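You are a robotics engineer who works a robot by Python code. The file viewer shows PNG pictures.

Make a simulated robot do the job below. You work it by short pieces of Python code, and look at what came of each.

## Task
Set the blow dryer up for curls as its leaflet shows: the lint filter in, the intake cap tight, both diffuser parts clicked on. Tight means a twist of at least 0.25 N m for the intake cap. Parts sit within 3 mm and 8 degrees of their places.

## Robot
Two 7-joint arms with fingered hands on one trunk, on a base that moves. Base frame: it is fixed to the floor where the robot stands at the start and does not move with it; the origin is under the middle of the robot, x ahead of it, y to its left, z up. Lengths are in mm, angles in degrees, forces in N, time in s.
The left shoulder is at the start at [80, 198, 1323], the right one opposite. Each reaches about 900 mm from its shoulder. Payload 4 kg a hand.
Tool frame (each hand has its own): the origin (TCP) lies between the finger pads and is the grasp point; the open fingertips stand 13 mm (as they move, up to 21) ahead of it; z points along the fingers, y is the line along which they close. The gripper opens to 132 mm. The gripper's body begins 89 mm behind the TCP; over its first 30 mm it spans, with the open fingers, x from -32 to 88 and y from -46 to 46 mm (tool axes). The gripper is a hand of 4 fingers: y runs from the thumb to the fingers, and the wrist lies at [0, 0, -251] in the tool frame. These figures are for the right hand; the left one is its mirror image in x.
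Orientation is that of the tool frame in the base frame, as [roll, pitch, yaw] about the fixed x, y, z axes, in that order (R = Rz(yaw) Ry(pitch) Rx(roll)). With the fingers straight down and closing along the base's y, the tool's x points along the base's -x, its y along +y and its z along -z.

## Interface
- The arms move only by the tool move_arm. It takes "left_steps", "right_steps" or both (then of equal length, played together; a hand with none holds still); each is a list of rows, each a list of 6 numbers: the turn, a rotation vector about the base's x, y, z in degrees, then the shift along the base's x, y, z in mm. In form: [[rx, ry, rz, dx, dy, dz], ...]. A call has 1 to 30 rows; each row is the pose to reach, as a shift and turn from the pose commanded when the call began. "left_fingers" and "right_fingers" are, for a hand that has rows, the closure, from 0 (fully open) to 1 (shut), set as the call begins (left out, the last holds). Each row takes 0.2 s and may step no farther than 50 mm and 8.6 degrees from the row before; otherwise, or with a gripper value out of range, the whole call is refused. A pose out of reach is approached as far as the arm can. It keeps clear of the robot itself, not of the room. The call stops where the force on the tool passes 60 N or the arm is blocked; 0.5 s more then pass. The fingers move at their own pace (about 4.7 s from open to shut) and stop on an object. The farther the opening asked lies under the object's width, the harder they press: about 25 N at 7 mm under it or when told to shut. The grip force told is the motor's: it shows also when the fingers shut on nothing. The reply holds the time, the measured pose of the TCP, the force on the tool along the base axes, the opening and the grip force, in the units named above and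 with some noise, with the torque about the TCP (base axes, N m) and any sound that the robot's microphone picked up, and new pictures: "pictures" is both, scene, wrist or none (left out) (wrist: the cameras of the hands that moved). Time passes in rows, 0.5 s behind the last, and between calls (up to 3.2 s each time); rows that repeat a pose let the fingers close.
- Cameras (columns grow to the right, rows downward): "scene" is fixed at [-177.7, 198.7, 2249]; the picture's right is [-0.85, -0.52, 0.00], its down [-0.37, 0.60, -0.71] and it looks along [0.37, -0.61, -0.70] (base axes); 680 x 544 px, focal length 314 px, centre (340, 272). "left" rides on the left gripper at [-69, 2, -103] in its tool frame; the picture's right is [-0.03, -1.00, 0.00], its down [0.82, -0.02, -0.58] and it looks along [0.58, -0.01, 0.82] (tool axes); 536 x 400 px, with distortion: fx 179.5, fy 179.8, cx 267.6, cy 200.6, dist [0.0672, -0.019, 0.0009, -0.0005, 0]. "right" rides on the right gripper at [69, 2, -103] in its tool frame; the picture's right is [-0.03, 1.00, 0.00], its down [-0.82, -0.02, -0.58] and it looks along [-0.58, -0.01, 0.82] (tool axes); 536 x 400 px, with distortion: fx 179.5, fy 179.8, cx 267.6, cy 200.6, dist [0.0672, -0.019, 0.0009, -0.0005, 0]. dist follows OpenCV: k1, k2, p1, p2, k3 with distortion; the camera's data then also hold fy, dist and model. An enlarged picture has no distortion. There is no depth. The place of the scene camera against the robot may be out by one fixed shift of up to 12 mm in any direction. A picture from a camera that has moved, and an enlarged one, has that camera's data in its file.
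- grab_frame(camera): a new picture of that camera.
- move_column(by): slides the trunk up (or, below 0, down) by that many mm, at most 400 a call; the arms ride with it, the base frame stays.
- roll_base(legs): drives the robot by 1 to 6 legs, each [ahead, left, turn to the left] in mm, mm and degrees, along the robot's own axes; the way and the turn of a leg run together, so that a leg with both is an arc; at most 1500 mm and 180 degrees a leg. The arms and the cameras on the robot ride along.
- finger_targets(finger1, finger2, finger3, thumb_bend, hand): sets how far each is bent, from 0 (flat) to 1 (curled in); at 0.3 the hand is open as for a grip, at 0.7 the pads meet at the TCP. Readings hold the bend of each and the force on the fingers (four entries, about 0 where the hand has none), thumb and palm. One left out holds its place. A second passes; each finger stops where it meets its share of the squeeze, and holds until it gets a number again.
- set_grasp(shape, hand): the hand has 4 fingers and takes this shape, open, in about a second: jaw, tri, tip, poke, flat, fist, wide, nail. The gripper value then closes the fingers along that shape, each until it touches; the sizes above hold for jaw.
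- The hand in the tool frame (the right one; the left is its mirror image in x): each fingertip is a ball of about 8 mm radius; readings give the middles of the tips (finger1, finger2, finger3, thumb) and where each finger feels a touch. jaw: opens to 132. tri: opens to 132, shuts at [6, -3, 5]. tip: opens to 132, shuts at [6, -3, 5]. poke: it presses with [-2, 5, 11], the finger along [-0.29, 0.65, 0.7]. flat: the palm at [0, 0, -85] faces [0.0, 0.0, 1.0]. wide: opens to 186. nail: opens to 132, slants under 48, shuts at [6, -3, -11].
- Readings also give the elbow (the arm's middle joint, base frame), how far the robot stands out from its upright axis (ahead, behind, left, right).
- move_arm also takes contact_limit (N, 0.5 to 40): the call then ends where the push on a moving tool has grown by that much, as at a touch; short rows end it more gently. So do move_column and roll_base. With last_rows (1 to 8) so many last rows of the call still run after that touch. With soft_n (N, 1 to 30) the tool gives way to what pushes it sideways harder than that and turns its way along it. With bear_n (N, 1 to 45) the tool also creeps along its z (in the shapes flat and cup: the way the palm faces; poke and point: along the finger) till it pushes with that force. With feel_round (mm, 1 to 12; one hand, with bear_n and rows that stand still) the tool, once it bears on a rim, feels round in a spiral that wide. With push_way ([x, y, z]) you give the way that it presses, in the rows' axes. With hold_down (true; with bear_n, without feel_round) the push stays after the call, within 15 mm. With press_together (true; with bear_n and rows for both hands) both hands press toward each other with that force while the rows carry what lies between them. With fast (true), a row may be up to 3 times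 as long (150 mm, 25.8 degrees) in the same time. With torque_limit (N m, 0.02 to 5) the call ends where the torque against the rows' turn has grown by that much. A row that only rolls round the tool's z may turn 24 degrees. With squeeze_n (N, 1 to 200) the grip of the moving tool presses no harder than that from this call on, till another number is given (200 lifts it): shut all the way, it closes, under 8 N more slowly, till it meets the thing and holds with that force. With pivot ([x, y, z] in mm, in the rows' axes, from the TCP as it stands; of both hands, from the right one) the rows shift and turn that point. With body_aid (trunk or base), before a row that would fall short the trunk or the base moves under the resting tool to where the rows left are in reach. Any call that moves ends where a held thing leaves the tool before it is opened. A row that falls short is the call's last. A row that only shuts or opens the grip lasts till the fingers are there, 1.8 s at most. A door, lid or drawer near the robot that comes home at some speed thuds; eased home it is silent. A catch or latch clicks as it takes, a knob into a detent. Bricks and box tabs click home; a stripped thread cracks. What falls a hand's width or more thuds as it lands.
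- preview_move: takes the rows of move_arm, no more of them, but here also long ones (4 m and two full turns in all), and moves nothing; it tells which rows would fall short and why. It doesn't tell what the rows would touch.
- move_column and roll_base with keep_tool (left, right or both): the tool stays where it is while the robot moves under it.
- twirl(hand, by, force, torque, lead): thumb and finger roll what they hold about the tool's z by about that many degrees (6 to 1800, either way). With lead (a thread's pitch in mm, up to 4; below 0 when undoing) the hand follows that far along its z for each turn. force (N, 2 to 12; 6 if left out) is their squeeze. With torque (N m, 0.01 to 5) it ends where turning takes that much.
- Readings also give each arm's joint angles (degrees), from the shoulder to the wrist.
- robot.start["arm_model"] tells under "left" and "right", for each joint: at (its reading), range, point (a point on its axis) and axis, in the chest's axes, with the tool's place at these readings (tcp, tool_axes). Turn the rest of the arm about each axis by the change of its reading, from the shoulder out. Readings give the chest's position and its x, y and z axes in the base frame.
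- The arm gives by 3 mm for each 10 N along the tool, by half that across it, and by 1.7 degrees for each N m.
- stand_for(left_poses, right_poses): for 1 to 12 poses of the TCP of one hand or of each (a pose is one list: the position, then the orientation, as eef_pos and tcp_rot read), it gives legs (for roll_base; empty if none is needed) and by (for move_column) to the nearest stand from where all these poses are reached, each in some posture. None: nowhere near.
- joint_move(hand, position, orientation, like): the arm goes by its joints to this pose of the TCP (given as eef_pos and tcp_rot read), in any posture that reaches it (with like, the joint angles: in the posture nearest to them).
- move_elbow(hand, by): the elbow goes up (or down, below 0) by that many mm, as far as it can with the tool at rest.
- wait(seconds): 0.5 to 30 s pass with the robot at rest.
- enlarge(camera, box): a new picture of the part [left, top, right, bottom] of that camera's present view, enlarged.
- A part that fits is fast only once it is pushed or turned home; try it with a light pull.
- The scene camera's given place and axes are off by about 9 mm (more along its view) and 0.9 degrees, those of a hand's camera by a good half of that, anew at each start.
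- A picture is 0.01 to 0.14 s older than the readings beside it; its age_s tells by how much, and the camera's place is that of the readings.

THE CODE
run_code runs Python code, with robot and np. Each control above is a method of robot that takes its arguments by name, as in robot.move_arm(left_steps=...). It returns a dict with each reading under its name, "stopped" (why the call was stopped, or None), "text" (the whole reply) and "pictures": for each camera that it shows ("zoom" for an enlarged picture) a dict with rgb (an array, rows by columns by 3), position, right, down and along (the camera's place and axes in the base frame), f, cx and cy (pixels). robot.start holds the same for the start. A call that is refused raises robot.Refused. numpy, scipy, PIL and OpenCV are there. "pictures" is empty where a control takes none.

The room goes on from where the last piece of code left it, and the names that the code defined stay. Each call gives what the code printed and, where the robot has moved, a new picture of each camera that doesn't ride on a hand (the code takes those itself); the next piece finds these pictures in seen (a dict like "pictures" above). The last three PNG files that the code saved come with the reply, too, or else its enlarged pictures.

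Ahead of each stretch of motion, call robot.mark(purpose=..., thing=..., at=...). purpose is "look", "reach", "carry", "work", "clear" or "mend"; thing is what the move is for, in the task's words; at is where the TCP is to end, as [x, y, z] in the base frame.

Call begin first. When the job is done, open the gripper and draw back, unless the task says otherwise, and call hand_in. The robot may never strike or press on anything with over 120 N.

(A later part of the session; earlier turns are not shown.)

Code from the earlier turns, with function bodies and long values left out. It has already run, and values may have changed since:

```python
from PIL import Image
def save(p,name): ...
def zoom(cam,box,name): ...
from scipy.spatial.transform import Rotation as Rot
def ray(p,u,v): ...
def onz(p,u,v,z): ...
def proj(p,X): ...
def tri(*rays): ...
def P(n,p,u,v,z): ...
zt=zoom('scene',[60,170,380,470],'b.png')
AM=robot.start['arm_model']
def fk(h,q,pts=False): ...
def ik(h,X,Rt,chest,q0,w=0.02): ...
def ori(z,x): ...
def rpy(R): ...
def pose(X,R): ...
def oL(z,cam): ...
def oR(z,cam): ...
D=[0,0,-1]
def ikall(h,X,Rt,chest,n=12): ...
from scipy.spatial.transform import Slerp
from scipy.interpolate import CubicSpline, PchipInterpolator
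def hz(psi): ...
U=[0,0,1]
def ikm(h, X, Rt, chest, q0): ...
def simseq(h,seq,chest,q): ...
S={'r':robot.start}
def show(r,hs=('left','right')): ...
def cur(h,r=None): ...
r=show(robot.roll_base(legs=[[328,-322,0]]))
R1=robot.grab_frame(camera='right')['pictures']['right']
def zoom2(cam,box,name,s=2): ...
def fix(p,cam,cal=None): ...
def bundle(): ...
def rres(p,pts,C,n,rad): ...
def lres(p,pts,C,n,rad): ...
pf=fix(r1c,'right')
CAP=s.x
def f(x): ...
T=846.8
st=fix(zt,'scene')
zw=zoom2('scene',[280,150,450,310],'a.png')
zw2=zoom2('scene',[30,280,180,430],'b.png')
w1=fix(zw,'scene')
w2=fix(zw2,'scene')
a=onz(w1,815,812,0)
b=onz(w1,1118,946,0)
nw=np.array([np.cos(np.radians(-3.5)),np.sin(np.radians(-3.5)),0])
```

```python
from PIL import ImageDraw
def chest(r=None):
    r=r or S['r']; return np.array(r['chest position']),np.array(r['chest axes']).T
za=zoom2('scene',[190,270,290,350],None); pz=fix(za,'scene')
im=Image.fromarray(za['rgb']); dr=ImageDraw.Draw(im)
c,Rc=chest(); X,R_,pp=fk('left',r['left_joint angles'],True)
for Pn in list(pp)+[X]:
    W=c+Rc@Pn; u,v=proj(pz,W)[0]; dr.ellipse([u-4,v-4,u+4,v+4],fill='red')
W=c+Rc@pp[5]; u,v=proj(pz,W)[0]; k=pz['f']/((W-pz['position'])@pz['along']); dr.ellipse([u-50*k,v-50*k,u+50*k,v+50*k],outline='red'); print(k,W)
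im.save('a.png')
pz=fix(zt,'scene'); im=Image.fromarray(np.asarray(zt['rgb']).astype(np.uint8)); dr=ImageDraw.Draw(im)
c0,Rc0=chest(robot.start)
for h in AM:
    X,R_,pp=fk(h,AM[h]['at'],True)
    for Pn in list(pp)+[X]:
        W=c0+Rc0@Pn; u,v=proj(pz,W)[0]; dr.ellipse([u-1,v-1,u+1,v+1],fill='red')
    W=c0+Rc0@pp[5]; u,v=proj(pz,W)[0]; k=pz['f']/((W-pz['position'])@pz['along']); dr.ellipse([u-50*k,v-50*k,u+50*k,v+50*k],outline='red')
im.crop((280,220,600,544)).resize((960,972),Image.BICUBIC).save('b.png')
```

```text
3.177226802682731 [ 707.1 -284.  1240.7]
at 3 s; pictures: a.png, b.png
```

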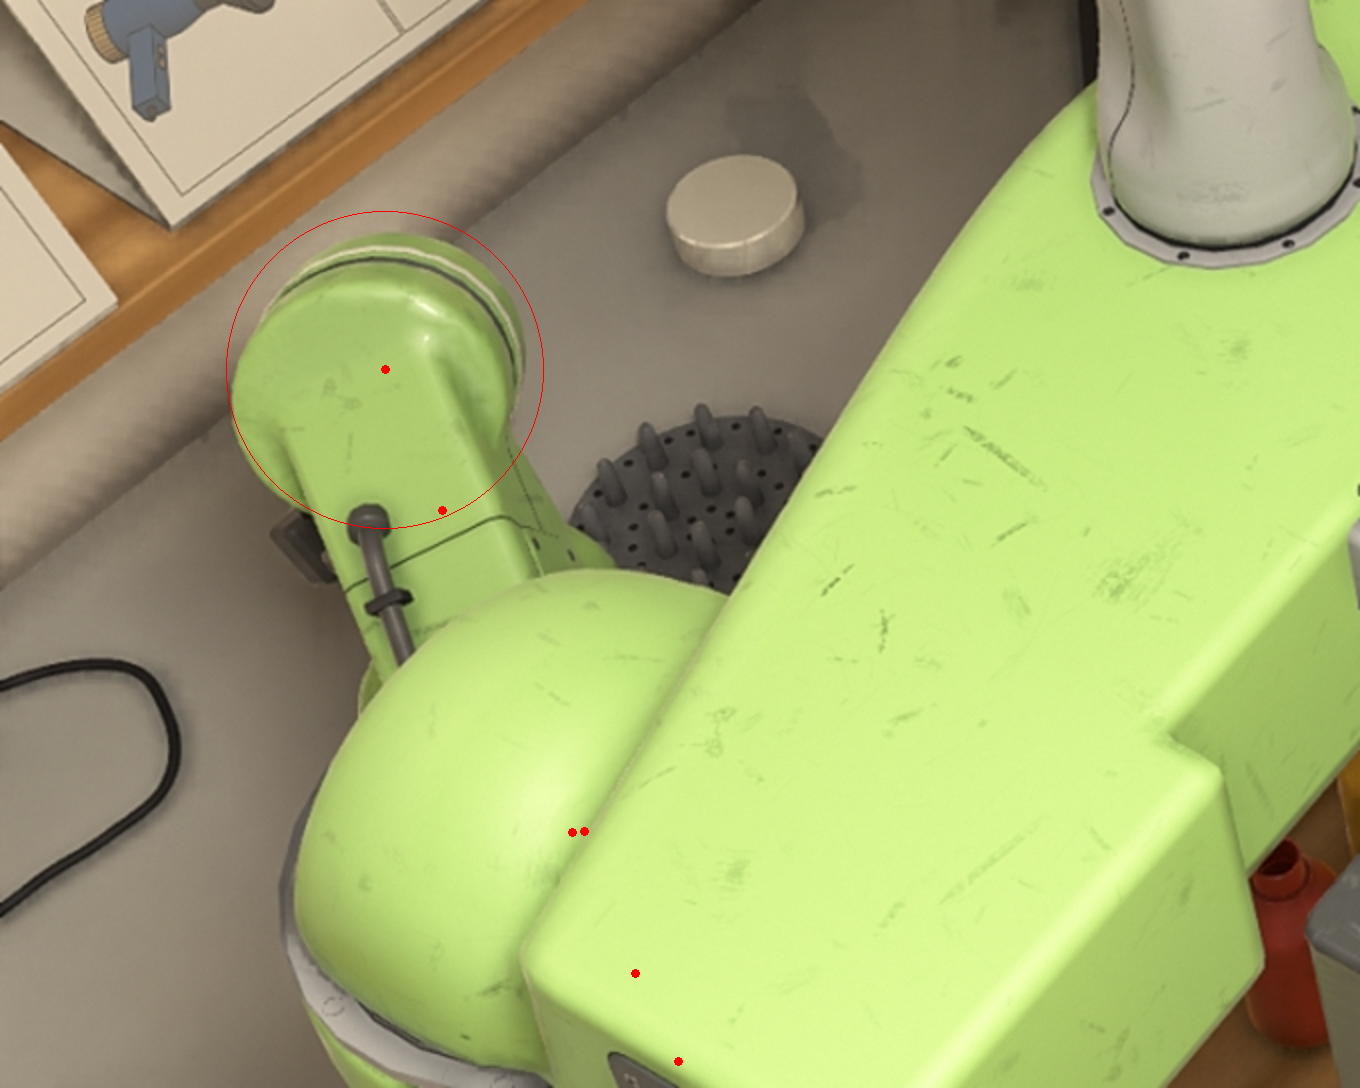

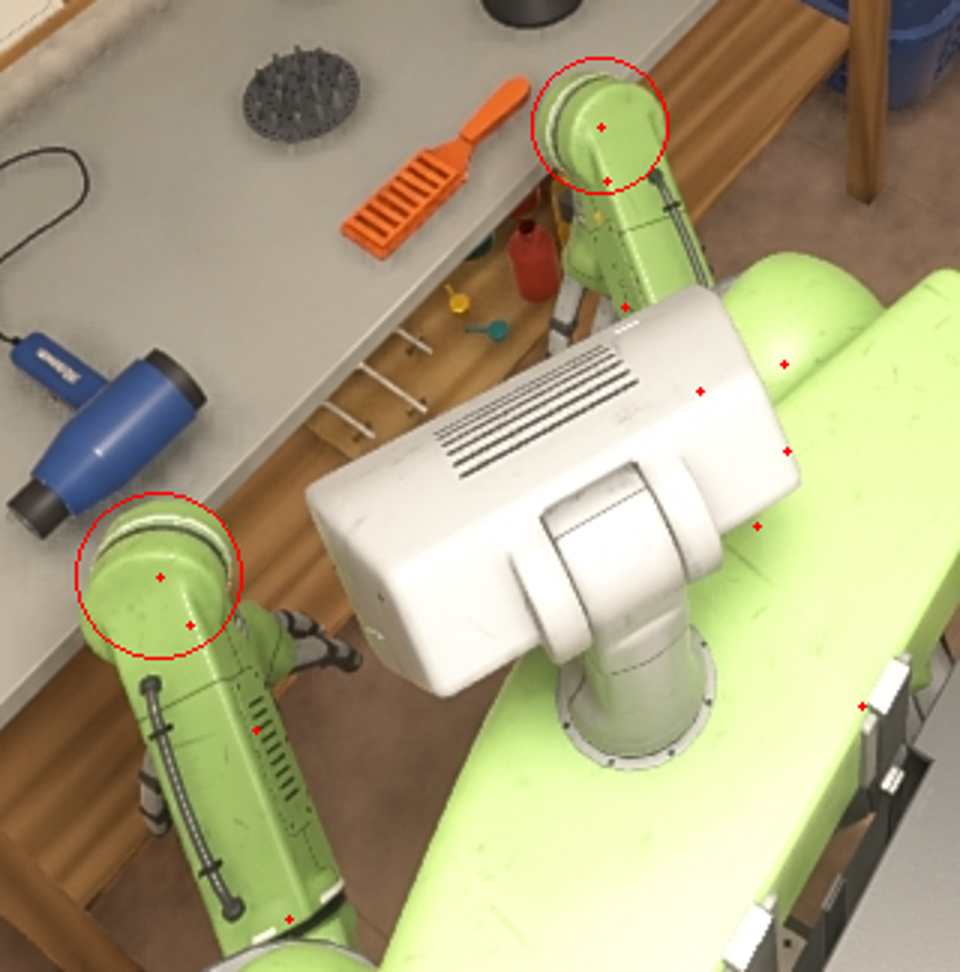

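```python
def rot(ax,deg):
    ax=np.array(ax,float); return Rot.from_rotvec(ax/np.linalg.norm(ax)*np.radians(deg)).as_matrix()
def tilt(th,psi=0): 
    s=np.sin(np.radians(th)); return np.array([s*np.cos(np.radians(psi)),s*np.sin(np.radians(psi)),-np.cos(np.radians(th))])
SH=np.array([923,195.8,0])@nw
def shelfd(P):
    P=np.atleast_2d(P); dx=np.maximum(SH-P@nw,0); dz=np.maximum(1118-P[:,2],0); return np.hypot(dx,dz)
CH=chest()[0]
q0r=np.array(r['right_joint angles']); q0l=np.array(r['left_joint angles'])
for H in ([760,-320,1000],[720,-400,1000],[740,-250,980]):
  for th,psi in ((30,90),(45,90),(45,120),(55,120)):
    q,e=ikm('right',np.array(H,float),oR(tilt(th,psi),U),CH,q0r); print(H,th,psi,round(e,1),np.round(q))
for th,psi in ((40,0),(42,-25)):
    q,e=ikm('right',np.array([990,-617,878.]),oR(tilt(th,psi),U),CH,np.array([10,-10,55,50,160,60,-150.])); print('filter',round(e,1),np.round(q))
for z in (1323,1370):
  ch=np.array([CH[0],CH[1],z]);print(z)
  Rp=oL(tilt(40),U)
  simseq('left',[('pre',[900,-70,960],oL(tilt(55),U)),('cap',[983,-60,873],Rp),('out',[880,-100,930],Rp),('hand',[780,-300,990],rot([1,0,0],-90)@Rp),
   ('pre',[716,-67,975],oL(D,[0,-1,0])),('dryer',[716,-67,885],oL(D,[0,-1,0])),('up',[740,-100,970],oL([0.3,-0.6,-0.7],[0,-0.7,0.7])),('W',[760,-150,910],oL(hz(-60),U)),
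   ('C',[770,-290,1000],oL(hz(-60),U)),('flip',[760,-200,1000],oL(tilt(25),[0,-1,0])),('nozup',[760,-130,960],oL(hz(40),D)),('lay',[716,-67,895],oL(D,[0,-1,0]))],ch,np.array([0,-50,90,40,10,-40,100.]))
  simseq('right',[('hand',[780,-300,990],oR([0,1,0],U)),('K',[780,-310,865],oR(D,[0,1,0])),('pre',[880,-560,960],oR(tilt(40),U)),('filter',[990,-617,878],oR(tilt(40),U)),('Wup',[760,-150,1060],oR(tilt(40,45),U)),
   ('K',[780,-310,865],oR(D,[1,1,0]))],ch,np.array([0,-30,90,40,140,-120,0.]))
```

```text
[760, -320, 1000] 30 90 0.0 [-11. -16.  61.  81. 147. 155. 142.]
[760, -320, 1000] 45 90 0.0 [ -3.   9.   5. 116. 164. 157. 145.]
[760, -320, 1000] 45 120 0.0 [ -5.  -9.  78.  35. 152. 164.  99.]
[760, -320, 1000] 55 120 0.0 [ -2.  -5.  75.  29. 161. 164.  97.]
[720, -400, 1000] 30 90 0.0 [  2. -36.  79.  79. 140. 164. 121.]
[720, -400, 1000] 45 90 0.0 [ 11. -30.  65.  84. 159. 163. 122.]
[720, -400, 1000] 45 120 26.3 [  5. -23.  95.  26. 149. 164.  86.]
[720, -400, 1000] 55 120 24.8 [  8. -12.  95.   5. 154. 164.  80.]
[740, -250, 980] 30 90 0.0 [-22.   0.  28. 103. 145. 155. 154.]
[740, -250, 980] 45 90 22.1 [-15.  18. -12. 127. 164. 148. 160.]
[740, -250, 980] 45 120 0.0 [-14.  -4.  56.  59. 163. 155. 119.]
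[740, -250, 980] 55 120 12.5 [-11.   5.  37.  68. 164. 164. 112.]
filter 6.5 [  13.   24.  -12.   96.  164.   82. -126.]
filter 0.0 [  4.   2.  34.  66. 144.  73. -87.]
1323
left pre err 0.0 max 0.0 [  9. -29.  45.  96.  28. -68.  98.]
left cap err 0.0 max 0.0 [  8.  -5.  43.  63.  26. -72. 101.]
left out err 0.0 max 0.0 [  3. -21.  40.  98.  29. -91. 114.]
left hand err 0.0 max 0.0 [  3. -28.  12. 110. 104. -62. 112.]
left pre err 0.0 max 13.1 [   9.  -43.   91.   70.   74. -164.   65.]
left dryer err 0.0 max 0.0 [   9.  -37.   70.   77.   55. -141.   46.]
left up err 0.0 max 0.0 [  34.  -37.   69.   81.  105. -145.   50.]
left W err 0.0 max 0.0 [  39.  -16.   21.   75.  131. -122.   32.]
left C err 0.0 max 0.0 [ 11. -23.  12. 108. 112. -84.  32.]
left flip err 0.0 max 0.0 [ -18.  -37.   65.  103.   43. -135.   65.]
left nozup err 0.0 max 0.0 [ -46.  -22.   10.  102.  -57. -104.   33.]
left lay err 0.0 max 0.0 [   9.  -38.   72.   77.   57. -144.   48.]
right hand err 0.0 max 0.0 [   6.  -15.   46.   56.  129. -118.   38.]
right K err 0.0 max 0.0 [ -28.  -12.   68.   45.   44. -126.   73.]
right pre err 0.0 max 0.0 [  8. -23.  48.  95.  35. -96. 112.]
right filter err 0.0 max 0.0 [ 14.  -5.  51.  52.  29. -69.  93.]
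right Wup err 0.0 max 0.0 [ -46.  -18.   66.   84.   36. -112.  127.]
right K err 0.0 max 0.0 [ -28.  -13.   69.   43.   44. -125.  117.]
1370
left pre err 0.0 max 0.0 [ 10. -31.  46.  88.  25. -57.  93.]
left cap err 0.0 max 0.0 [  8.  -3.  37.  58.  23. -63.  97.]
left out err 0.0 max 0.0 [  3. -17.  28.  99.  26. -83. 110.]
left hand err 0.0 max 0.0 [  3. -25.   8. 103. 110. -62. 102.]
left pre err 0.0 max 0.0 [   9.  -40.   78.   76.   64. -153.   55.]
left dryer err 0.0 max 0.0 [   9.  -35.   62.   76.   47. -130.   38.]
left up err 0.0 max 0.0 [  34.  -35.   62.   79.   97. -136.   39.]
left W err 0.0 max 0.0 [  39.  -16.   30.   55.  129. -122.   20.]
left C err 0.0 max 0.0 [ 11. -21.   9. 100. 115. -84.  23.]
left flip err 0.0 max 0.0 [ -18.  -34.   53.  106.   36. -125.   59.]
left nozup err 0.0 max 0.0 [ -46.  -21.   10.   93.  -58. -104.   41.]
left lay err 0.0 max 0.0 [   9.  -35.   64.   76.   49. -133.   39.]
right hand err 0.0 max 0.0 [   6.  -10.   39.   51.  129. -118.   30.]
right K err 0.0 max 0.0 [ -28.  -11.   62.   43.   39. -116.   67.]
right pre err 0.0 max 0.0 [  8. -19.  35.  98.  32. -89. 108.]
right filter err 0.0 max 0.0 [ 14.  -1.  41.  52.  28. -62.  90.]
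right Wup err 0.0 max 0.0 [ -46.  -20.   61.   84.   31. -102.  122.]
right K err 0.0 max 0.0 [ -28.  -11.   64.   41.   38. -115.  111.]
at 3 s; pictures: none, as the robot has not moved
```

```python
def handpts(h,X,R,w=132):
    sx=1 if h=='right' else -1; y=w/2+16
    P=np.array([[a*26,b*y,13] for a in(-1,1) for b in(-1,1)]+[[a*30,b*max(y,70),-45] for a in(-1,1) for b in(-1,1)]+[[88*sx,b*25,z] for b in(-1,1) for z in(-89,-119)]+[[-35*sx,b*46,-100] for b in(-1,1)],float)
    return X+P@R.T
def jsim(h,qa,qb,ch,pr=False):
    A=fk(h,qa)[0]+ch;B=fk(h,qb)[0]+ch; dev=0;sd_=1e9;zm=1e9;L=0;Xp=A;ang=0;Rp=fk(h,qa)[1]
    for s_ in np.linspace(0,1,21):
        X,R=fk(h,qa+(qb-qa)*s_);X=X+ch;t=np.clip((X-A)@(B-A)/((B-A)@(B-A)),0,1);dev=max(dev,np.linalg.norm(X-A-t*(B-A)))
        hp=handpts(h,X,R);sd_=min(sd_,shelfd(hp).min());zm=min(zm,hp[:,2].min());L+=np.linalg.norm(X-Xp);Xp=X;ang+=np.degrees(Rot.from_matrix(R@Rp.T).magnitude());Rp=R
        if pr and round(s_*20)%2==0: print('  ',X,'z',np.round(R[:,2],2).tolist(),'x',np.round(R[:,0],2).tolist(),round(shelfd(hp).min()),round(hp[:,2].min()))
    return dict(dev=round(dev),shelf=round(sd_),zmin=round(zm),L=round(L),ang=round(ang))
for X,th,psi in (([880,-90,970],55,0),([860,-200,950],55,-10),([850,-280,950],55,-20),([840,-300,940],55,-22)):
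    q,e=ik('left',np.array(X,float),oL(tilt(th,psi),U),CH,np.array([0,-60,92,40,10,-30,90.])); print(X,round(e,1),np.round(q),jsim('left',q0l,q,CH))
jsim('left',q0l,q,CH,True)
for X,th,psi in (([830,-380,960],60,30),([800,-330,960],65,45),([820,-420,950],55,20)):
    q,e=ik('right',np.array(X,float),oR(tilt(th,psi),U),CH,np.array([0,-60,92,40,80,-30,10.])); print(X,round(e,1),np.round(q),jsim('right',q0r,q,CH))
jsim('right',q0r,q,CH,True)
```

```text
[880, -90, 970] 0.0 [  6. -64.  95.  64.  20. -47.  93.] {'dev': 302, 'shelf': 0, 'zmin': 941, 'L': 898, 'ang': 225}
[860, -200, 950] 0.0 [-10. -66.  92.  65.  11. -43. 101.] {'dev': 325, 'shelf': 0, 'zmin': 921, 'L': 918, 'ang': 233}
[850, -280, 950] 0.0 [-20. -64.  95.  60.  11. -42. 100.] {'dev': 338, 'shelf': 0, 'zmin': 921, 'L': 927, 'ang': 234}
[840, -300, 940] 0.0 [-23. -65.  95.  59.   9. -40. 102.] {'dev': 341, 'shelf': 0, 'zmin': 911, 'L': 931, 'ang': 235}
   [ 707.9 -286.4  989.1] z [0.0, -0.0, -1.0] x [-1.0, -0.0, -0.0] 97 976
   [ 764.4 -190.5  996.4] z [0.24, 0.36, -0.9] x [-0.91, -0.24, -0.33] 68 954
   [ 811.7 -115.9 1046.1] z [0.44, 0.63, -0.64] x [-0.66, -0.26, -0.71] 54 994
   [ 848.4  -80.2 1120.3] z [0.6, 0.75, -0.28] x [-0.31, -0.1, -0.95] 0 1078
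   [ 875.1  -90.8 1195.1] z [0.72, 0.69, 0.09] x [0.05, 0.07, -1.0] 0 1151
   [ 893.4 -141.9 1245.9] z [0.82, 0.46, 0.35] x [0.32, 0.14, -0.94] 0 1177
   [ 903.8 -216.1 1255. ] z [0.88, 0.14, 0.45] x [0.44, 0.11, -0.89] 0 1177
   [ 905.4 -289.2 1216.2] z [0.92, -0.18, 0.36] x [0.37, 0.05, -0.93] 0 1143
   [ 896.3 -337.  1136.9] z [0.91, -0.4, 0.1] x [0.14, 0.07, -0.99] 0 1087
   [ 874.7 -342.4 1036.2] z [0.86, -0.45, -0.25] x [-0.2, 0.15, -0.97] 41 1004
   [ 840. -300.  940.] z [0.76, -0.31, -0.57] x [-0.53, 0.21, -0.82] 86 911
[830, -380, 960] 0.0 [ -6. -66.  85.  74.  46. -46.  63.] {'dev': 287, 'shelf': 0, 'zmin': 931, 'L': 982, 'ang': 237}
[800, -330, 960] 0.0 [ -5. -66.  85.  71.  68. -53.  40.] {'dev': 268, 'shelf': 0, 'zmin': 931, 'L': 964, 'ang': 238}
[820, -420, 950] 0.0 [ -6. -66.  79.  83.  30. -50.  82.] {'dev': 302, 'shelf': 0, 'zmin': 921, 'L': 1012, 'ang': 242}
   [ 684.1 -700.6  989. ] z [0.0, 0.0, -1.0] x [-1.0, 0.0, -0.0] 149 976
   [ 652.6 -774.4  993.7] z [-0.15, -0.39, -0.91] x [-0.99, -0.0, 0.16] 160 946
   [ 646.8 -835.4 1038. ] z [-0.18, -0.72, -0.67] x [-0.96, -0.0, 0.27] 154 965
   [ 672.  -866.2 1105.9] z [-0.09, -0.94, -0.33] x [-0.94, -0.03, 0.34] 128 1021
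   [ 724.  -855.6 1176.2] z [0.13, -0.99, 0.01] x [-0.9, -0.11, 0.42] 75 1089
   [ 790.4 -801.7 1226.7] z [0.41, -0.87, 0.28] x [-0.82, -0.22, 0.53] 14 1133
   [ 853.8 -713.4 1240.7] z [0.7, -0.6, 0.39] x [-0.65, -0.31, 0.69] 0 1150
   [ 896.6 -609.  1210.9] z [0.91, -0.27, 0.32] x [-0.4, -0.33, 0.85] 0 1130
   [ 906.4 -511.7 1141.3] z [0.99, 0.04, 0.1] x [-0.09, -0.24, 0.97] 0 1087
   [ 879.  -443.7 1047. ] z [0.94, 0.25, -0.23] x [0.25, -0.05, 0.97] 41 1010
   [ 820. -420.  950.] z [0.77, 0.28, -0.57] x [0.54, 0.2, 0.82] 88 921
at 3 s; pictures: none, as the robot has not moved
```

```python
from scipy.optimize import minimize
def jcost(h,qs,ch):
    c=0
    for qa,qb in zip(qs[:-1],qs[1:]):
        Xp,Rp=fk(h,qa); za=min(Xp[2],fk(h,qb)[0][2])
        for s_ in np.linspace(0,1,7)[1:]:
            X,R=fk(h,qa+(qb-qa)*s_); hp=handpts(h,X+ch,R)
            c+=np.linalg.norm(X-Xp)+60*np.linalg.norm(R-Rp)+.1*max(0,55-shelfd(hp).min())**2+.1*max(0,925-hp[:,2].min())**2+.1*max(0,za-X[2]-25)**2
            Xp,Rp=X,R
    return c
PL=np.array([905,-63,955.]);RL=oL(tilt(48),U)
PR=np.array([770,-400,990.]);RR=oR([0,1,0],U)
plan={}
for h,q0,X,R_,seed in (('left',q0l,PL,RL,[8,-45,85,55,20,-55,95.]),('right',q0r,PR,RR,[18,-30,70,40,135,-125,40.])):
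    qt,e=ik(h,X,R_,CH,np.array(seed)); lo,hi=np.array(AM[h]['range']).T
    b=list(zip(lo+5,hi-5)); b[5]=(-20,-10)
    v0=np.array([(q0[0]+qt[0])/2 if h=='left' else 0,-58,88,48,(q0[4]+qt[4])/2,-12,(q0[6]+qt[6])/2])
    s=minimize(lambda v:jcost(h,[q0,v,qt],CH),v0,bounds=b,options=dict(maxiter=25))
    plan[h]=(s.x,qt); print(h,np.round(s.x),np.round(qt),e,fk(h,s.x)[0]+CH)
    print(jsim(h,q0,s.x,CH,True));print(jsim(h,s.x,qt,CH,True))
```

```text
left [ 14. -61.  67.  75.  98. -13.  -3.] [ 10. -48.  89.  58.  26. -61.  94.] 0.0018684870930091803 [845.4 -60.  957. ]
   [ 707.9 -286.4  989.1] z [0.0, -0.0, -1.0] x [-1.0, -0.0, -0.0] 97 976
   [ 748.1 -204.8  969. ] z [0.14, 0.22, -0.97] x [-0.98, -0.13, -0.17] 78 936
   [ 782.1 -129.6  964.4] z [0.26, 0.42, -0.87] x [-0.91, -0.19, -0.36] 66 916
   [810.3 -66.2 971.4] z [0.38, 0.57, -0.73] x [-0.81, -0.17, -0.56] 58 915
   [833.3 -18.2 984.6] z [0.49, 0.66, -0.57] x [-0.69, -0.11, -0.72] 52 926
   [851.8  12.5 998.7] z [0.61, 0.68, -0.41] x [-0.55, -0.02, -0.84] 50 942
   [ 865.5   25.7 1008.6] z [0.72, 0.64, -0.27] x [-0.4, 0.06, -0.91] 57 956
   [ 873.6   22.6 1010.6] z [0.82, 0.55, -0.17] x [-0.28, 0.11, -0.95] 71 964
   [ 874.2    5.5 1002.6] z [0.91, 0.41, -0.12] x [-0.18, 0.12, -0.98] 91 961
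   [865.5 -23.  984.2] z [0.97, 0.24, -0.11] x [-0.13, 0.07, -0.99] 113 949
   [845.4 -60.  957. ] z [0.99, 0.05, -0.14] x [-0.14, -0.0, -0.99] 142 929
{'dev': 105, 'shelf': 50, 'zmin': 914, 'L': 475, 'ang': 127}
   [845.4 -60.  957. ] z [0.99, 0.05, -0.14] x [-0.14, -0.0, -0.99] 142 929
   [860.2 -77.8 967.4] z [0.99, -0.03, -0.14] x [-0.14, 0.0, -0.99] 129 939
   [872.4 -94.2 973.3] z [0.98, -0.11, -0.16] x [-0.16, 0.01, -0.99] 114 945
   [ 882.2 -107.8  975.1] z [0.97, -0.17, -0.2] x [-0.2, 0.01, -0.98] 97 945
   [ 889.9 -117.5  973.5] z [0.94, -0.21, -0.25] x [-0.25, 0.02, -0.97] 82 943
   [ 895.9 -122.5  969.5] z [0.92, -0.23, -0.32] x [-0.32, 0.04, -0.95] 69 937
   [ 900.4 -121.9  964.2] z [0.89, -0.23, -0.4] x [-0.4, 0.05, -0.92] 59 931
   [ 903.6 -115.6  958.8] z [0.86, -0.21, -0.47] x [-0.47, 0.05, -0.88] 52 925
   [ 905.4 -103.4  954.6] z [0.82, -0.16, -0.55] x [-0.55, 0.05, -0.84] 48 922
   [905.9 -85.7 953. ] z [0.78, -0.09, -0.61] x [-0.61, 0.03, -0.79] 43 922
   [905. -63. 955.] z [0.74, 0.0, -0.67] x [-0.67, 0.0, -0.74] 35 927
{'dev': 62, 'shelf': 35, 'zmin': 921, 'L': 155, 'ang': 50}
right [ -1. -61.  61.  86. 113. -10. -36.] [  20.  -18.   66.   31.  142. -142.   45.] 0.006425010941856403 [ 840.7 -469.9 1011.8]
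   [ 684.1 -700.6  989. ] z [0.0, 0.0, -1.0] x [-1.0, 0.0, -0.0] 149 976
   [ 668.9 -735.6  968.8] z [-0.08, -0.22, -0.97] x [-0.96, -0.24, 0.13] 150 937
   [ 669.8 -769.3  961.8] z [-0.09, -0.44, -0.89] x [-0.85, -0.44, 0.3] 147 915
   [ 687.4 -794.6  965. ] z [-0.01, -0.63, -0.78] x [-0.68, -0.57, 0.47] 135 908
   [ 718.9 -805.3  975. ] z [0.13, -0.76, -0.64] x [-0.47, -0.62, 0.63] 109 915
   [ 759.3 -796.5  988.2] z [0.33, -0.81, -0.49] x [-0.25, -0.58, 0.78] 74 929
   [ 801.6 -765.7 1001.3] z [0.54, -0.76, -0.35] x [-0.07, -0.46, 0.89] 55 949
   [ 838.  -713.1 1011.7] z [0.74, -0.63, -0.23] x [0.06, -0.27, 0.96] 55 970
   [ 860.6 -642.  1017.3] z [0.9, -0.42, -0.13] x [0.11, -0.06, 0.99] 67 989
   [ 862.9 -558.3 1017.4] z [0.99, -0.14, -0.06] x [0.08, 0.15, 0.99] 63 977
   [ 840.7 -469.9 1011.8] z [0.99, 0.16, -0.02] x [-0.03, 0.32, 0.95] 57 958
{'dev': 137, 'shelf': 53, 'zmin': 908, 'L': 558, 'ang': 203}
   [ 840.7 -469.9 1011.8] z [0.99, 0.16, -0.02] x [-0.03, 0.32, 0.95] 57 958
   [ 851.8 -440.8 1015.7] z [0.95, 0.31, 0.04] x [-0.11, 0.22, 0.97] 56 965
   [ 856.9 -415.2 1020.3] z [0.89, 0.44, 0.09] x [-0.16, 0.12, 0.98] 56 969
   [ 856.4 -394.  1024.7] z [0.81, 0.57, 0.14] x [-0.19, 0.03, 0.98] 55 971
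   [ 850.9 -377.9 1028.2] z [0.71, 0.68, 0.17] x [-0.19, -0.05, 0.98] 55 973
   [ 841.2 -367.2 1029.9] z [0.6, 0.78, 0.19] x [-0.17, -0.11, 0.98] 55 973
   [ 828.4 -362.3 1028.9] z [0.47, 0.86, 0.2] x [-0.14, -0.15, 0.98] 57 973
   [ 813.6 -363.3 1024.8] z [0.35, 0.92, 0.18] x [-0.1, -0.15, 0.98] 62 971
   [ 798.1 -370.  1016.9] z [0.22, 0.97, 0.14] x [-0.06, -0.13, 0.99] 72 967
   [ 783.2 -382.3 1005.3] z [0.1, 0.99, 0.08] x [-0.02, -0.08, 1.0] 87 962
   [ 770. -400.  990.] z [0.0, 1.0, -0.0] x [-0.0, 0.0, 1.0] 93 955
{'dev': 80, 'shelf': 55, 'zmin': 955, 'L': 209, 'ang': 90}
at 3 s; pictures: none, as the robot has not moved
```

```python
def handsph(h,X,R,w=132):
    sx=1 if h=='right' else -1; y=w/2+8
    P=[[a*18,b*y,5,9] for a in(-1,1) for b in(-1,1)]+[[a*18,b*max(y,45),-25,12] for a in(-1,1) for b in(-1,1)]+[[a*18,b*max(y-12,50),-55,13] for a in(-1,1) for b in(-1,1)]+\
      [[a*18,b*32,-95,17] for a in(-1,1) for b in(-1,1)]+[[70*sx,0,-104,24],[0,0,-130,40],[0,0,-180,42],[0,0,-251,50]]
    P=np.array(P,float); return X+P[:,:3]@R.T,P[:,3]
def segd(P,a,b):
    a=np.array(a,float);b=np.array(b,float);t=np.clip((P-a)@(b-a)/((b-a)@(b-a)),0,1); return np.linalg.norm(P-a-t[:,None]*(b-a),axis=1)
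def cyld(P,x,y,rad,top): return np.hypot(np.maximum(np.hypot(P[:,0]-x,P[:,1]-y)-rad,0),np.maximum(P[:,2]-top,0))
OB={'shelf':shelfd,'dryer':lambda P:segd(P,[710,-150,885],[719,-30,885])-38,'handle':lambda P:segd(P,[740,-115,884],[865,-122,868])-24,'cone':lambda P:np.minimum(cyld(P,754,-729,27,928),cyld(P,754,-729,55,875)),
    'plate':lambda P:cyld(P,865,-480,60,890),'tray':lambda P:cyld(P,770,-880,85,892),'rinse':lambda P:cyld(P,715,-1040,50,1010),'table':lambda P:P[:,2]-T}
def clear(h,X,R,w=132):
    P,rad=handsph(h,X,R,w); return {k:(f_(P)-rad).min() for k,f_ in OB.items()}
def jclear(h,qs,ch):
    m={}
    for qa,qb in zip(qs[:-1],qs[1:]):
        for s_ in np.linspace(0,1,25):
            X,R=fk(h,qa+(qb-qa)*s_)
            for k,v in clear(h,X+ch,R).items(): m[k]=min(m.get(k,1e9),round(v))
    return m
def jcost(h,qs,ch):
    c=0
    for qa,qb in zip(qs[:-1],qs[1:]):
        Xp,Rp=fk(h,qa); za=min(Xp[2],fk(h,qb)[0][2])
        for s_ in np.linspace(0,1,10)[1:]:
            X,R=fk(h,qa+(qb-qa)*s_); cl=clear(h,X+ch,R)
            c+=np.linalg.norm(X-Xp)+60*np.linalg.norm(R-Rp)+sum(.2*max(0,(55 if k=='shelf' else 40)-v)**2 for k,v in cl.items())+.1*max(0,za-X[2]-25)**2
            Xp,Rp=X,R
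    return c
PL=np.array([895,-63,945.]);RL=oL(tilt(50),U)
for h,q0,X,R_,seed in (('left',q0l,PL,RL,[8,-45,85,55,20,-55,95.]),('right',q0r,PR,RR,[18,-30,60,55,135,-125,40.])):
    qt,e=ik(h,X,R_,CH,np.array(seed)); lo,hi=np.array(AM[h]['range']).T
    b=list(zip(lo+4,hi-4)); b[5]=(-20,-10)
    s=minimize(lambda v:jcost(h,[q0,v,qt],CH),plan[h][0],bounds=b,options=dict(maxiter=25))
    plan[h]=(s.x,qt); print(h,np.round(s.x),np.round(qt),e,fk(h,s.x)[0]+CH)
    print(jsim(h,q0,s.x,CH),jsim(h,s.x,qt,CH),jclear(h,[q0,s.x,qt],CH))
```

```text
left [ 14. -62.  70.  76.  99. -13.  -0.] [ 11. -51.  87.  61.  26. -56.  91.] 0.002347655457343593 [854.4 -58.7 989.4]
{'dev': 95, 'shelf': 45, 'zmin': 920, 'L': 473, 'ang': 129} {'dev': 60, 'shelf': 53, 'zmin': 916, 'L': 149, 'ang': 48} {'shelf': 46, 'dryer': 38, 'handle': 31, 'cone': 324, 'plate': 146, 'tray': 437, 'rinse': 618, 'table': 72}
right [  6. -62.  30. 122. 109. -10.  -5.] [  20.  -15.   57.   42.  144. -143.   49.] 0.007598744205020763 [ 751.8 -514.3 1063.3]
{'dev': 115, 'shelf': 54, 'zmin': 894, 'L': 508, 'ang': 180} {'dev': 54, 'shelf': 73, 'zmin': 955, 'L': 215, 'ang': 92} {'shelf': 58, 'dryer': 177, 'handle': 220, 'cone': 31, 'plate': 65, 'tray': 54, 'rinse': 123, 'table': 52}
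at 3 s; pictures: none, as the robot has not moved
```

```python
def jm(h,q,X=None,R=None):
    c,Rc=chest(); x,r_=fk(h,q)
    X=c+Rc@x if X is None else X; R=Rc@r_ if R is None else R
    return show(robot.joint_move(hand=h,position=[float(v) for v in X],orientation=[float(v) for v in rpy(R)],like=[float(v) for v in q]),(h,))
def look(h,name=None):
    p=robot.grab_frame(camera=h)['pictures'][h]
    if name: Image.fromarray(np.asarray(p['rgb']).astype(np.uint8)).resize((1072,800),Image.BICUBIC).save(name)
    p=dict(p); p['rgb']=np.asarray(Image.fromarray(np.asarray(p['rgb']).astype(np.uint8)).resize((1072,800),Image.BICUBIC))
    for k in('f','fy','cx','cy'): p[k]*=2
    return p
robot.mark(purpose='reach',thing='intake cap',at=PL.tolist())
r=jm('left',plan['left'][0])
if not r['stopped'] and r['left_joint angles'][5]<5:
    r=jm('left',plan['left'][1],PL,RL)
L2=look('left','a.png')
```

```text
Traceback (most recent call last):
  File "code26", line 13, in <module>
    r=jm('left',plan['left'][0])
  File "code26", line 5, in jm
    return show(robot.joint_move(hand=h,position=[float(v) for v in X],orientation=[float(v) for v in rpy(R)],like=[float(v) for v in q]),(h,))
                ~~~~~~~~~~~~~~~~^^^^^^^^^^^^^^^^^^^^^^^^^^^^^^^^^^^^^^^^^^^^^^^^^^^^^^^^^^^^^^^^^^^^^^^^^^^^^^^^^^^^^^^^^^^^^^^^^^^^^^^^^
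Refused: it found no way there; nothing moved
at 3 s; pictures: scene
```

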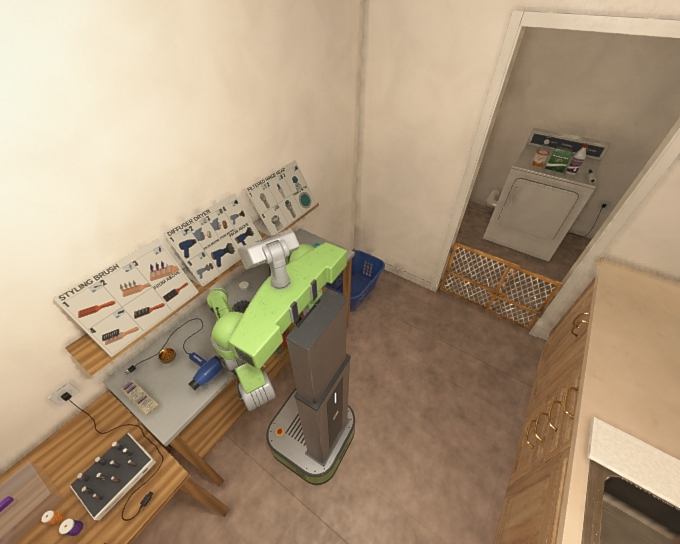

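```python
def torows(h,poses,base=None):
    X0,R0_=base or cur(h)
    return [[float(v) for v in np.r_[np.degrees(Rot.from_matrix(R@R0_.T).as_rotvec()),np.array(X)-X0]] for X,R in poses]
def fkw(h,q):
    c,Rc=chest(); x,r_=fk(h,q); return c+Rc@x,Rc@r_
v,qt=plan['left']
ps=[fkw('left',q0l+(v-q0l)*s_) for s_ in np.linspace(0,1,17)[1:]]+[fkw('left',v+(qt-v)*s_) for s_ in np.linspace(0,1,9)[1:]]
pv=robot.preview_move(left_steps=torows('left',ps)); print(pv)
Rp=oL(tilt(42),U)
pv=robot.preview_move(left_steps=torows('left',[(PL,RL),([983,-60,873],Rp)])); print(pv['text'])
```

```text
{'stopped': None, 'text': "left hand would fall short: row 14, 15, 16, 17, 18, 19, 20, 21, 22, 23, 24 (row 14: the arm would meet the robot's body; short by 8.0 mm and 3.0 degrees; another posture of the arm reaches the last pose; with body_aid the robot looks for a place from which the rows are in reach)\nleft fingertips at the last pose, as now bent (base frame): [[909.0, 14.0, 955.0], [886.0, 14.0, 928.0], [887.0, -134.0, 928.0], [910.0, -134.0, 955.0]]", 'left hand would fall short': "row 14, 15, 16, 17, 18, 19, 20, 21, 22, 23, 24 (row 14: the arm would meet the robot's body; short by 8.0 mm and 3.0 degrees; another posture of the arm reaches the last pose; with body_aid the robot looks for a place from which the rows are in reach)", 'left fingertips at the last pose, as now bent (base frame)': [[909.0, 14.0, 955.0], [886.0, 14.0, 928.0], [887.0, -134.0, 928.0], [910.0, -134.0, 955.0]], 'pictures': {}}
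left hand would fall short: row 1 (row 1: joint 5 at its end (1 is at the shoulder); short by 6.0 mm and 1.0 degrees; another posture of the arm reaches the last pose; with body_aid the robot looks for a place from which the rows are in reach)
left fingertips at the last pose, as now bent (base frame): [[1000.0, 13.0, 881.0], [974.0, 13.0, 857.0], [974.0, -135.0, 857.0], [1000.0, -135.0, 881.0]]
at 3 s; pictures: scene
```

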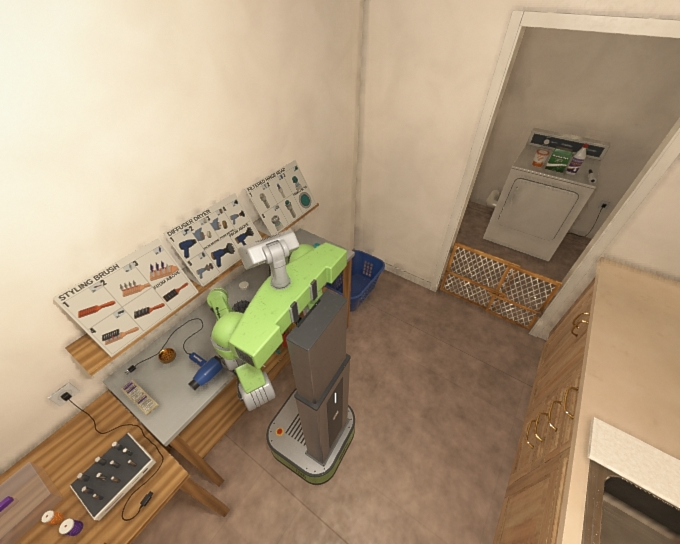

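```python
def prev(h,ps):
    pv=robot.preview_move(**{h+'_steps':torows(h,ps)}); t=pv['text'].split('\n')
    return ' | '.join(x for x in t if 'fingertips' not in x)
for psi in (0,12,20):
    Rp=oL(tilt(42,psi),U)
    RH=rot([1,0,0],-90)@oL(tilt(42,0),U)
    seq=[([800,-190,985],oL(tilt(22,psi+10),[1,0,0])),([915,-80,945],Rp),([983,-58,873],Rp),([950,-75,930],Rp),([920,-150,980],oL(tilt(85,-3),[0,.3,1])),([850,-250,990],oL(tilt(90,-28),[0.3,.7,.5])),([780,-300,990],RH),
      ([750,-200,1000],rot([1,0,0],-75)@oL(tilt(42,0),U)),([716,-67,965],oL(D,[0,-1,0])),([716,-67,885],oL(D,[0,-1,0])),([740,-100,970],oL([0.3,-0.6,-0.7],[0,-0.7,0.7])),([760,-150,910],oL(hz(-60),U)),
      ([770,-290,1000],oL(hz(-60),U)),([760,-200,1000],oL(tilt(25),[0,-1,0]))]
    print(psi,prev('left',seq[:7])); print('   ',prev('left',seq[:12]))
for via in ([900,-600,1000],[880,-500,1000]):
  seq=[([800,-690,1000],oR(tilt(40,-25),[0,-1,0.3])),(via,oR(tilt(85,-10 if via[1]==-600 else 0),[0,-.3,1])),([850,-420,1000],oR(hz(45),U)),(PR,RR)]
  print(prev('right',seq))
  seq=[([800,-690,1000],oR(tilt(40,-25),[0,1,0.3])),(via,oR(tilt(85,-10 if via[1]==-600 else 0),[0,.3,1])),([850,-420,1000],oR(hz(45),U)),(PR,RR)]
  print(prev('right',seq))
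```

```text
0 left hand would fall short: row 5, 6, 7 (row 5: joint 3, 5 at its end (1 is at the shoulder); short by 69.0 mm and 35.0 degrees; another posture of the arm reaches the last pose; with body_aid the robot looks for a place from which the rows are in reach)
    left hand would fall short: row 5, 6, 7, 8, 9, 10, 11, 12 (row 5: joint 3, 5 at its end (1 is at the shoulder); short by 69.0 mm and 35.0 degrees; another posture of the arm reaches the last pose; with body_aid the robot looks for a place from which the rows are in reach)
12 left hand would fall short: row 5, 6, 7 (row 5: joint 5 at its end (1 is at the shoulder); short by 45.0 mm and 21.0 degrees; another posture of the arm reaches the last pose; with body_aid the robot looks for a place from which the rows are in reach)
    left hand would fall short: row 5, 6, 7, 8, 9, 10, 11, 12 (row 5: joint 5 at its end (1 is at the shoulder); short by 45.0 mm and 21.0 degrees; another posture of the arm reaches the last pose; with body_aid the robot looks for a place from which the rows are in reach)
20 left hand would fall short: row 5 (row 5: joint 5 at its end (1 is at the shoulder); short by 15.0 mm and 8.0 degrees; another posture of the arm reaches the last pose; with body_aid the robot looks for a place from which the rows are in reach)
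    left hand would fall short: row 5, 8, 9, 10, 11, 12 (row 5: joint 5 at its end (1 is at the shoulder); short by 15.0 mm and 8.0 degrees; another posture of the arm reaches the last pose; with body_aid the robot looks for a place from which the rows are in reach)
right hand would fall short: row 2, 3, 4 (row 2: the arm would meet the robot's body; short by 6.0 mm and 3.0 degrees; another posture of the arm reaches the last pose; with body_aid the robot looks for a place from which the rows are in reach)
right hand would fall short: row 2, 3, 4 (row 2: joint 5 at its end (1 is at the shoulder); short by 100.0 mm and 72.0 degrees; another posture of the arm reaches the last pose; with body_aid the robot looks for a place from which the rows are in reach)
right hand would fall short: row 3 (row 3: the arm would meet the other arm; short by 75.0 mm and 275.0 degrees; another posture of the arm reaches the last pose; with body_aid the robot looks for a place from which the rows are in reach)
right hand would fall short: row 2, 3, 4 (row 2: joint 4, 5 at its end (1 is at the shoulder); short by 145.0 mm and 68.0 degrees; another posture of the arm reaches the last pose; with body_aid the robot looks for a place from which the rows are in reach)
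at 3 s; pictures: scene
```

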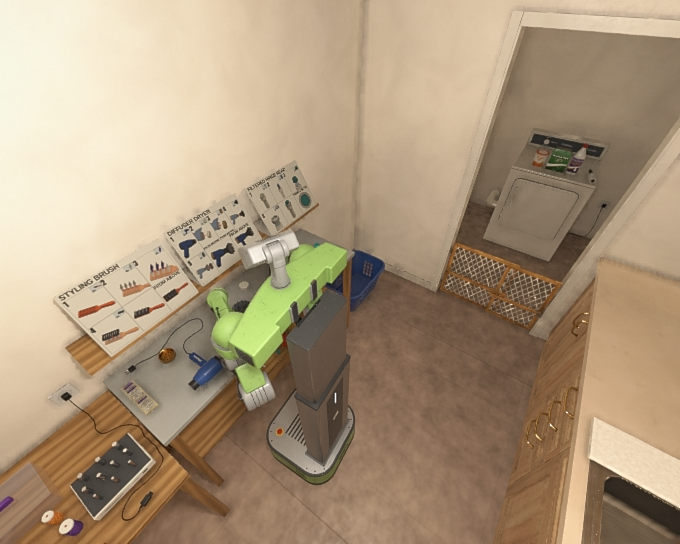

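```python
def elb(q):
    a=np.radians(q[1]); b=np.radians(q[1]+q[2]+12.3); return 168*np.sin(a)+171.7*np.sin(b)
PL=np.array([925,-62,935.]);RL=oL(tilt(47),U)
PR=np.array([820,-400,985.]);RR=oR([0,1,0],U)
print(elb(q0l),elb(q0r))
for h,q0,X,R_,seed,v0 in (('left',q0l,PL,RL,[8,-35,85,45,20,-55,95.],[5,-42,70,56,100,-13,0]),('right',q0r,PR,RR,[18,-10,60,35,135,-125,40.],[0,-42,60,70,110,-13,-10])):
    qt,e=ik(h,X,R_,CH,np.array(seed)); lo,hi=np.array(AM[h]['range']).T
    b=list(zip(lo+4,hi-4)); b[5]=(-20,-10); b[1]=(-42,60)
    s=minimize(lambda v:jcost(h,[q0,v,qt],CH)+.5*max(0,-25-elb(v))**2,v0,bounds=b,options=dict(maxiter=25))
    plan[h]=(s.x,qt); print(h,np.round(s.x),np.round(qt),e,fk(h,s.x)[0]+CH,elb(s.x))
    print(jsim(h,q0,s.x,CH),jsim(h,s.x,qt,CH),jclear(h,[q0,s.x,qt],CH))
    v=s.x; print(prev(h,[fkw(h,q0+(v-q0)*s_) for s_ in np.linspace(0,1,17)[1:]]+[fkw(h,v+(qt-v)*s_) for s_ in np.linspace(0,1,9)[1:]]))
```

```text
62.564239994079045 52.110237551337505
left [ 35. -42.  61.  62. 112. -20.  15.] [ 10. -41.  88.  49.  25. -58.  93.] 0.0017738150380469534 [859.9 117.7 946.5] -24.254116434417213
{'dev': 49, 'shelf': 42, 'zmin': 884, 'L': 518, 'ang': 132} {'dev': 28, 'shelf': 38, 'zmin': 884, 'L': 219, 'ang': 65} {'shelf': 38, 'dryer': 36, 'handle': 23, 'cone': 324, 'plate': 146, 'tray': 437, 'rinse': 618, 'table': 38}
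left hand would fall short: row 15, 16, 17, 18, 19, 20, 21, 22, 23, 24 (row 15: joint 5 at its end (1 is at the shoulder); short by 13.0 mm and 6.0 degrees; another posture of the arm reaches the last pose; with body_aid the robot looks for a place from which the rows are in reach)
right [ 12. -42.  59.  65. 107. -17.  -9.] [  18.   -2.   53.   28.  139. -138.   41.] 0.0046174963648913225 [ 915.8 -562.3  954.8] -27.132333554618697
{'dev': 185, 'shelf': 43, 'zmin': 907, 'L': 607, 'ang': 186} {'dev': 70, 'shelf': 47, 'zmin': 926, 'L': 257, 'ang': 91} {'shelf': 50, 'dryer': 203, 'handle': 232, 'cone': 39, 'plate': 38, 'tray': 31, 'rinse': 87, 'table': 65}
right hand would fall short: row 15, 16, 17, 18, 19, 20, 21, 22, 23, 24 (row 15: the arm would meet the robot's body; short by 40.0 mm and 9.0 degrees; another posture of the arm reaches the last pose; with body_aid the robot looks for a place from which the rows are in reach)
at 3 s; pictures: scene
```

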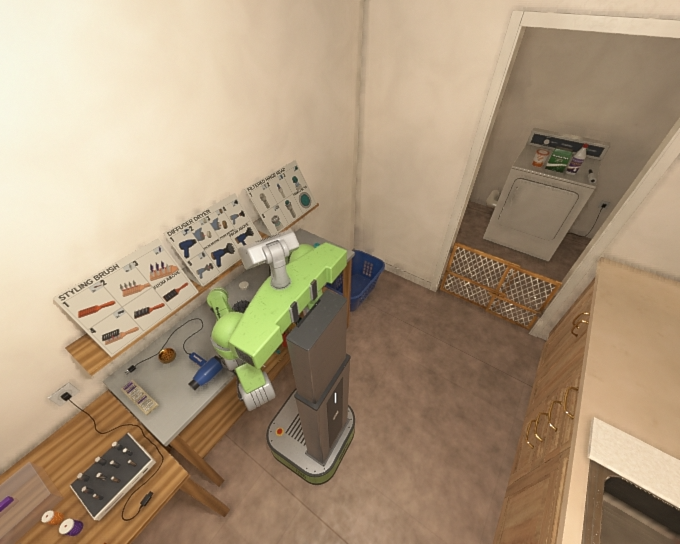

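```python
OB['card']=lambda P:segd(P,[800,150,850],[1020,135,850])-45
h='left';q0=q0l;qt=plan[h][1];lo,hi=np.array(AM[h]['range']).T
res=[]
for v0 in ([5,-42,62,62,100,-13,0],[-8,-42,66,58,130,-13,-30]):
    b=list(zip(lo+4,hi-4)); b[5]=(-20,-10); b[1]=(-44,60); b[0]=(-20,12)
    s=minimize(lambda v:jcost(h,[q0,v,qt],CH)+.5*max(0,-30-elb(v))**2,v0,bounds=b,options=dict(maxiter=30))
    print(h,round(s.fun),np.round(s.x),np.round(qt),fk(h,s.x)[0]+CH,elb(s.x)); res.append((s.fun,s.x))
    print(jsim(h,q0,s.x,CH),jsim(h,s.x,qt,CH),jclear(h,[q0,s.x,qt],CH))
plan[h]=(min(res,key=lambda t:t[0])[1],qt)
```

```text
left 1374 [ 12. -44.  61.  67. 108. -11.  43.] [ 10. -41.  88.  49.  25. -58.  93.] [912.7 -50.4 967.2] -32.488823904097615
{'dev': 67, 'shelf': 37, 'zmin': 884, 'L': 449, 'ang': 149} {'dev': 74, 'shelf': 38, 'zmin': 884, 'L': 173, 'ang': 75} {'shelf': 38, 'dryer': 15, 'handle': 40, 'cone': 324, 'plate': 144, 'tray': 437, 'rinse': 618, 'table': 38, 'card': 79}
left 1282 [-20. -44.  61.  65. 126. -12. -72.] [ 10. -41.  88.  49.  25. -58.  93.] [ 867.5 -330.3  959. ] -33.77909363621126
{'dev': 159, 'shelf': 48, 'zmin': 882, 'L': 424, 'ang': 122} {'dev': 43, 'shelf': 38, 'zmin': 885, 'L': 315, 'ang': 84} {'shelf': 38, 'dryer': 31, 'handle': 40, 'cone': 288, 'plate': 38, 'tray': 401, 'rinse': 601, 'table': 39, 'card': 93}
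at 3 s; pictures: none, as the robot has not moved
```

```python
CH2=CH+[0,0,50]
for h,q0,X,R_,seed,v0s in (('left',q0l,PL,RL,[8,-35,80,45,20,-50,95.],([0,-42,62,62,110,-13,-10],[-15,-44,61,65,126,-12,-60])),('right',q0r,PR,RR,[18,-10,50,40,135,-125,40.],([5,-42,60,66,110,-13,-10],))):
    qt,e=ik(h,X,R_,CH2,np.array(seed)); lo,hi=np.array(AM[h]['range']).T; res=[]
    for v0 in v0s:
        b=list(zip(lo+4,hi-4)); b[5]=(-20,-10); b[1]=(-43,60); b[0]=(-20,15)
        s=minimize(lambda v:jcost(h,[q0,v,qt],CH2)+.5*max(0,-25-elb(v))**2,v0,bounds=b,options=dict(maxiter=25))
        print(h,round(s.fun),np.round(s.x),np.round(qt),fk(h,s.x)[0]+CH2,elb(s.x)); res.append((s.fun,s.x))
        print(jsim(h,q0,s.x,CH2),jsim(h,s.x,qt,CH2),jclear(h,[q0,s.x,qt],CH2))
    plan[h]=(min(res,key=lambda t:t[0])[1],qt)
```

```text
left 1305 [ 15. -43.  61.  59. 118. -11.  48.] [ 10. -37.  81.  47.  23. -51.  90.] [900.2 -25.3 960.2] -28.624019219649924
{'dev': 55, 'shelf': 34, 'zmin': 873, 'L': 433, 'ang': 151} {'dev': 59, 'shelf': 38, 'zmin': 873, 'L': 169, 'ang': 86} {'shelf': 38, 'dryer': 22, 'handle': 40, 'cone': 344, 'plate': 174, 'tray': 450, 'rinse': 620, 'table': 29, 'card': 63}
left 1153 [-20. -43.  59.  54. 157. -20. -44.] [ 10. -37.  81.  47.  23. -51.  90.] [ 852.  -319.7  947.3] -31.986604988563897
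{'dev': 110, 'shelf': 48, 'zmin': 883, 'L': 359, 'ang': 108} {'dev': 50, 'shelf': 38, 'zmin': 899, 'L': 322, 'ang': 64} {'shelf': 38, 'dryer': 31, 'handle': 38, 'cone': 291, 'plate': 50, 'tray': 403, 'rinse': 600, 'table': 40, 'card': 93}
right 1253 [ 12. -40.  56.  60. 119. -20. -19.] [  18.    6.   38.   29.  136. -137.   34.] [ 904.3 -547.9  953.1] -27.310043707875096
{'dev': 177, 'shelf': 39, 'zmin': 921, 'L': 584, 'ang': 186} {'dev': 70, 'shelf': 45, 'zmin': 921, 'L': 244, 'ang': 89} {'shelf': 48, 'dryer': 202, 'handle': 232, 'cone': 33, 'plate': 40, 'tray': 46, 'rinse': 104, 'table': 70, 'card': 469}
at 3 s; pictures: none, as the robot has not moved
```

```python
from scipy.spatial.transform import RotationSpline
def dense(start,wps,vmax,wmax):
    ps=[start]+[(np.array(X,float),R) for X,R in wps]
    d=[max(np.linalg.norm(b[0]-a[0])/vmax,np.degrees(Rot.from_matrix(b[1]@a[1].T).magnitude())/wmax,1e-3) for a,b in zip(ps[:-1],ps[1:])]
    t=np.r_[0,np.cumsum(d)]; tt=np.linspace(0,t[-1],600)
    Xs=PchipInterpolator(t,np.array([p[0] for p in ps]))(tt)
    qs=[Rot.from_matrix(p[1]).as_quat() for p in ps]
    for i in range(1,len(qs)):
        if qs[i]@qs[i-1]<0: qs[i]=-qs[i]
    Rs=Rot.from_quat(PchipInterpolator(t,np.array(qs))(tt))
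    ds=np.maximum(np.linalg.norm(np.diff(Xs,axis=0),axis=1)/vmax,np.degrees((Rs[1:]*Rs[:-1].inv()).magnitude())/wmax)+1e-9
    return Xs,Rs,np.r_[0,np.cumsum(ds)]
def sample(dn,n=None):
    Xs,Rs,s=dn
    def prof(n): 
        k=np.arange(n); return np.minimum(1,np.minimum((k+1)/2.2,(n-k)/2.6))
    if n is None:
        n=1
        while prof(n).sum()<s[-1]: n+=1
    c=np.minimum(np.cumsum(prof(n))/prof(n).sum()*s[-1],s[-1])
    Rr=Slerp(s,Rs)(c).as_matrix()
    return [(np.array([np.interp(ci,s,Xs[:,j]) for j in range(3)]),Rr[i]) for i,ci in enumerate(c)]
def mk(left=None,right=None,vmax=42,wmax=7.8):
    dn={h:dense(cur(h),w,vmax,wmax) for h,w in (('left',left),('right',right)) if w}
    n=max(len(sample(d)) for d in dn.values())
    return {h:sample(d,n) for h,d in dn.items()}
def pclear(P_,w=132):
    out={}
    for h,ps in P_.items():
        m={}
        for X,R in ps:
            for k,v in clear(h,X,R,w).items(): m[k]=min(m.get(k,1e9),round(v))
        out[h]=(len(ps),{k:v for k,v in m.items() if v<70})
    return out
def pv_(P_):
    t=robot.preview_move(**{h+'_steps':torows(h,ps) for h,ps in P_.items()})['text'].split('\n')
    return ' | '.join(x for x in t if 'fingertips' not in x)
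def go(P_,hold=0,**kw):
    a={h+'_steps':torows(h,ps+[ps[-1]]*hold) for h,ps in P_.items()}
    return show(robot.move_arm(**a,**kw),tuple(P_))
def clo(w): return float(np.clip(1-w/132,0,1))
Rp=oL(tilt(42,12),U)
G=np.array([CAP[0],CAP[1],T+13])-Rp@np.array([18,0,6.])
P_=mk(left=[([830,-190,975],oL(tilt(25,22),[1,0.1,0])),(G-Rp[:,2]*45+[0,0,10],Rp)])
print(G,pclear(P_,110)); t=pv_(P_); print(t)
if 'short' not in t:
    robot.mark(purpose='reach',thing='intake cap',at=G.tolist())
    r=go(P_,left_fingers=clo(102)); L2=look('left','a.png'); r2=r
```

```text
[980.3 -58.3 876.3] {'left': (10, {'shelf': 13, 'dryer': 61, 'handle': 54, 'table': 48})}
every row is in reach
t 6.0 stopped: None
left pos [953.5, -65.1, 920.2] rot [-179.9, 41.9, -168.0] F [0.7, 0.1, 0.3] T [0.01, -0.01, 0.01] w 100.7 g 0.0
   q [2.5, -9.7, 40.5, 80.2, 150.0, 82.2, -104.5] ff [0.0, 0.0, 0.1, 0.0, 0.0, 0.0] tips [[-18.2, 57.5, 5.3], [17.9, 59.4, 5.3], [18.7, -58.3, 5.3], [-17.6, -57.9, 4.6]]
  * left joints allow a turn about the tool's z of [70.0, -280.0]
at 6 s; pictures: scene, a.png
```

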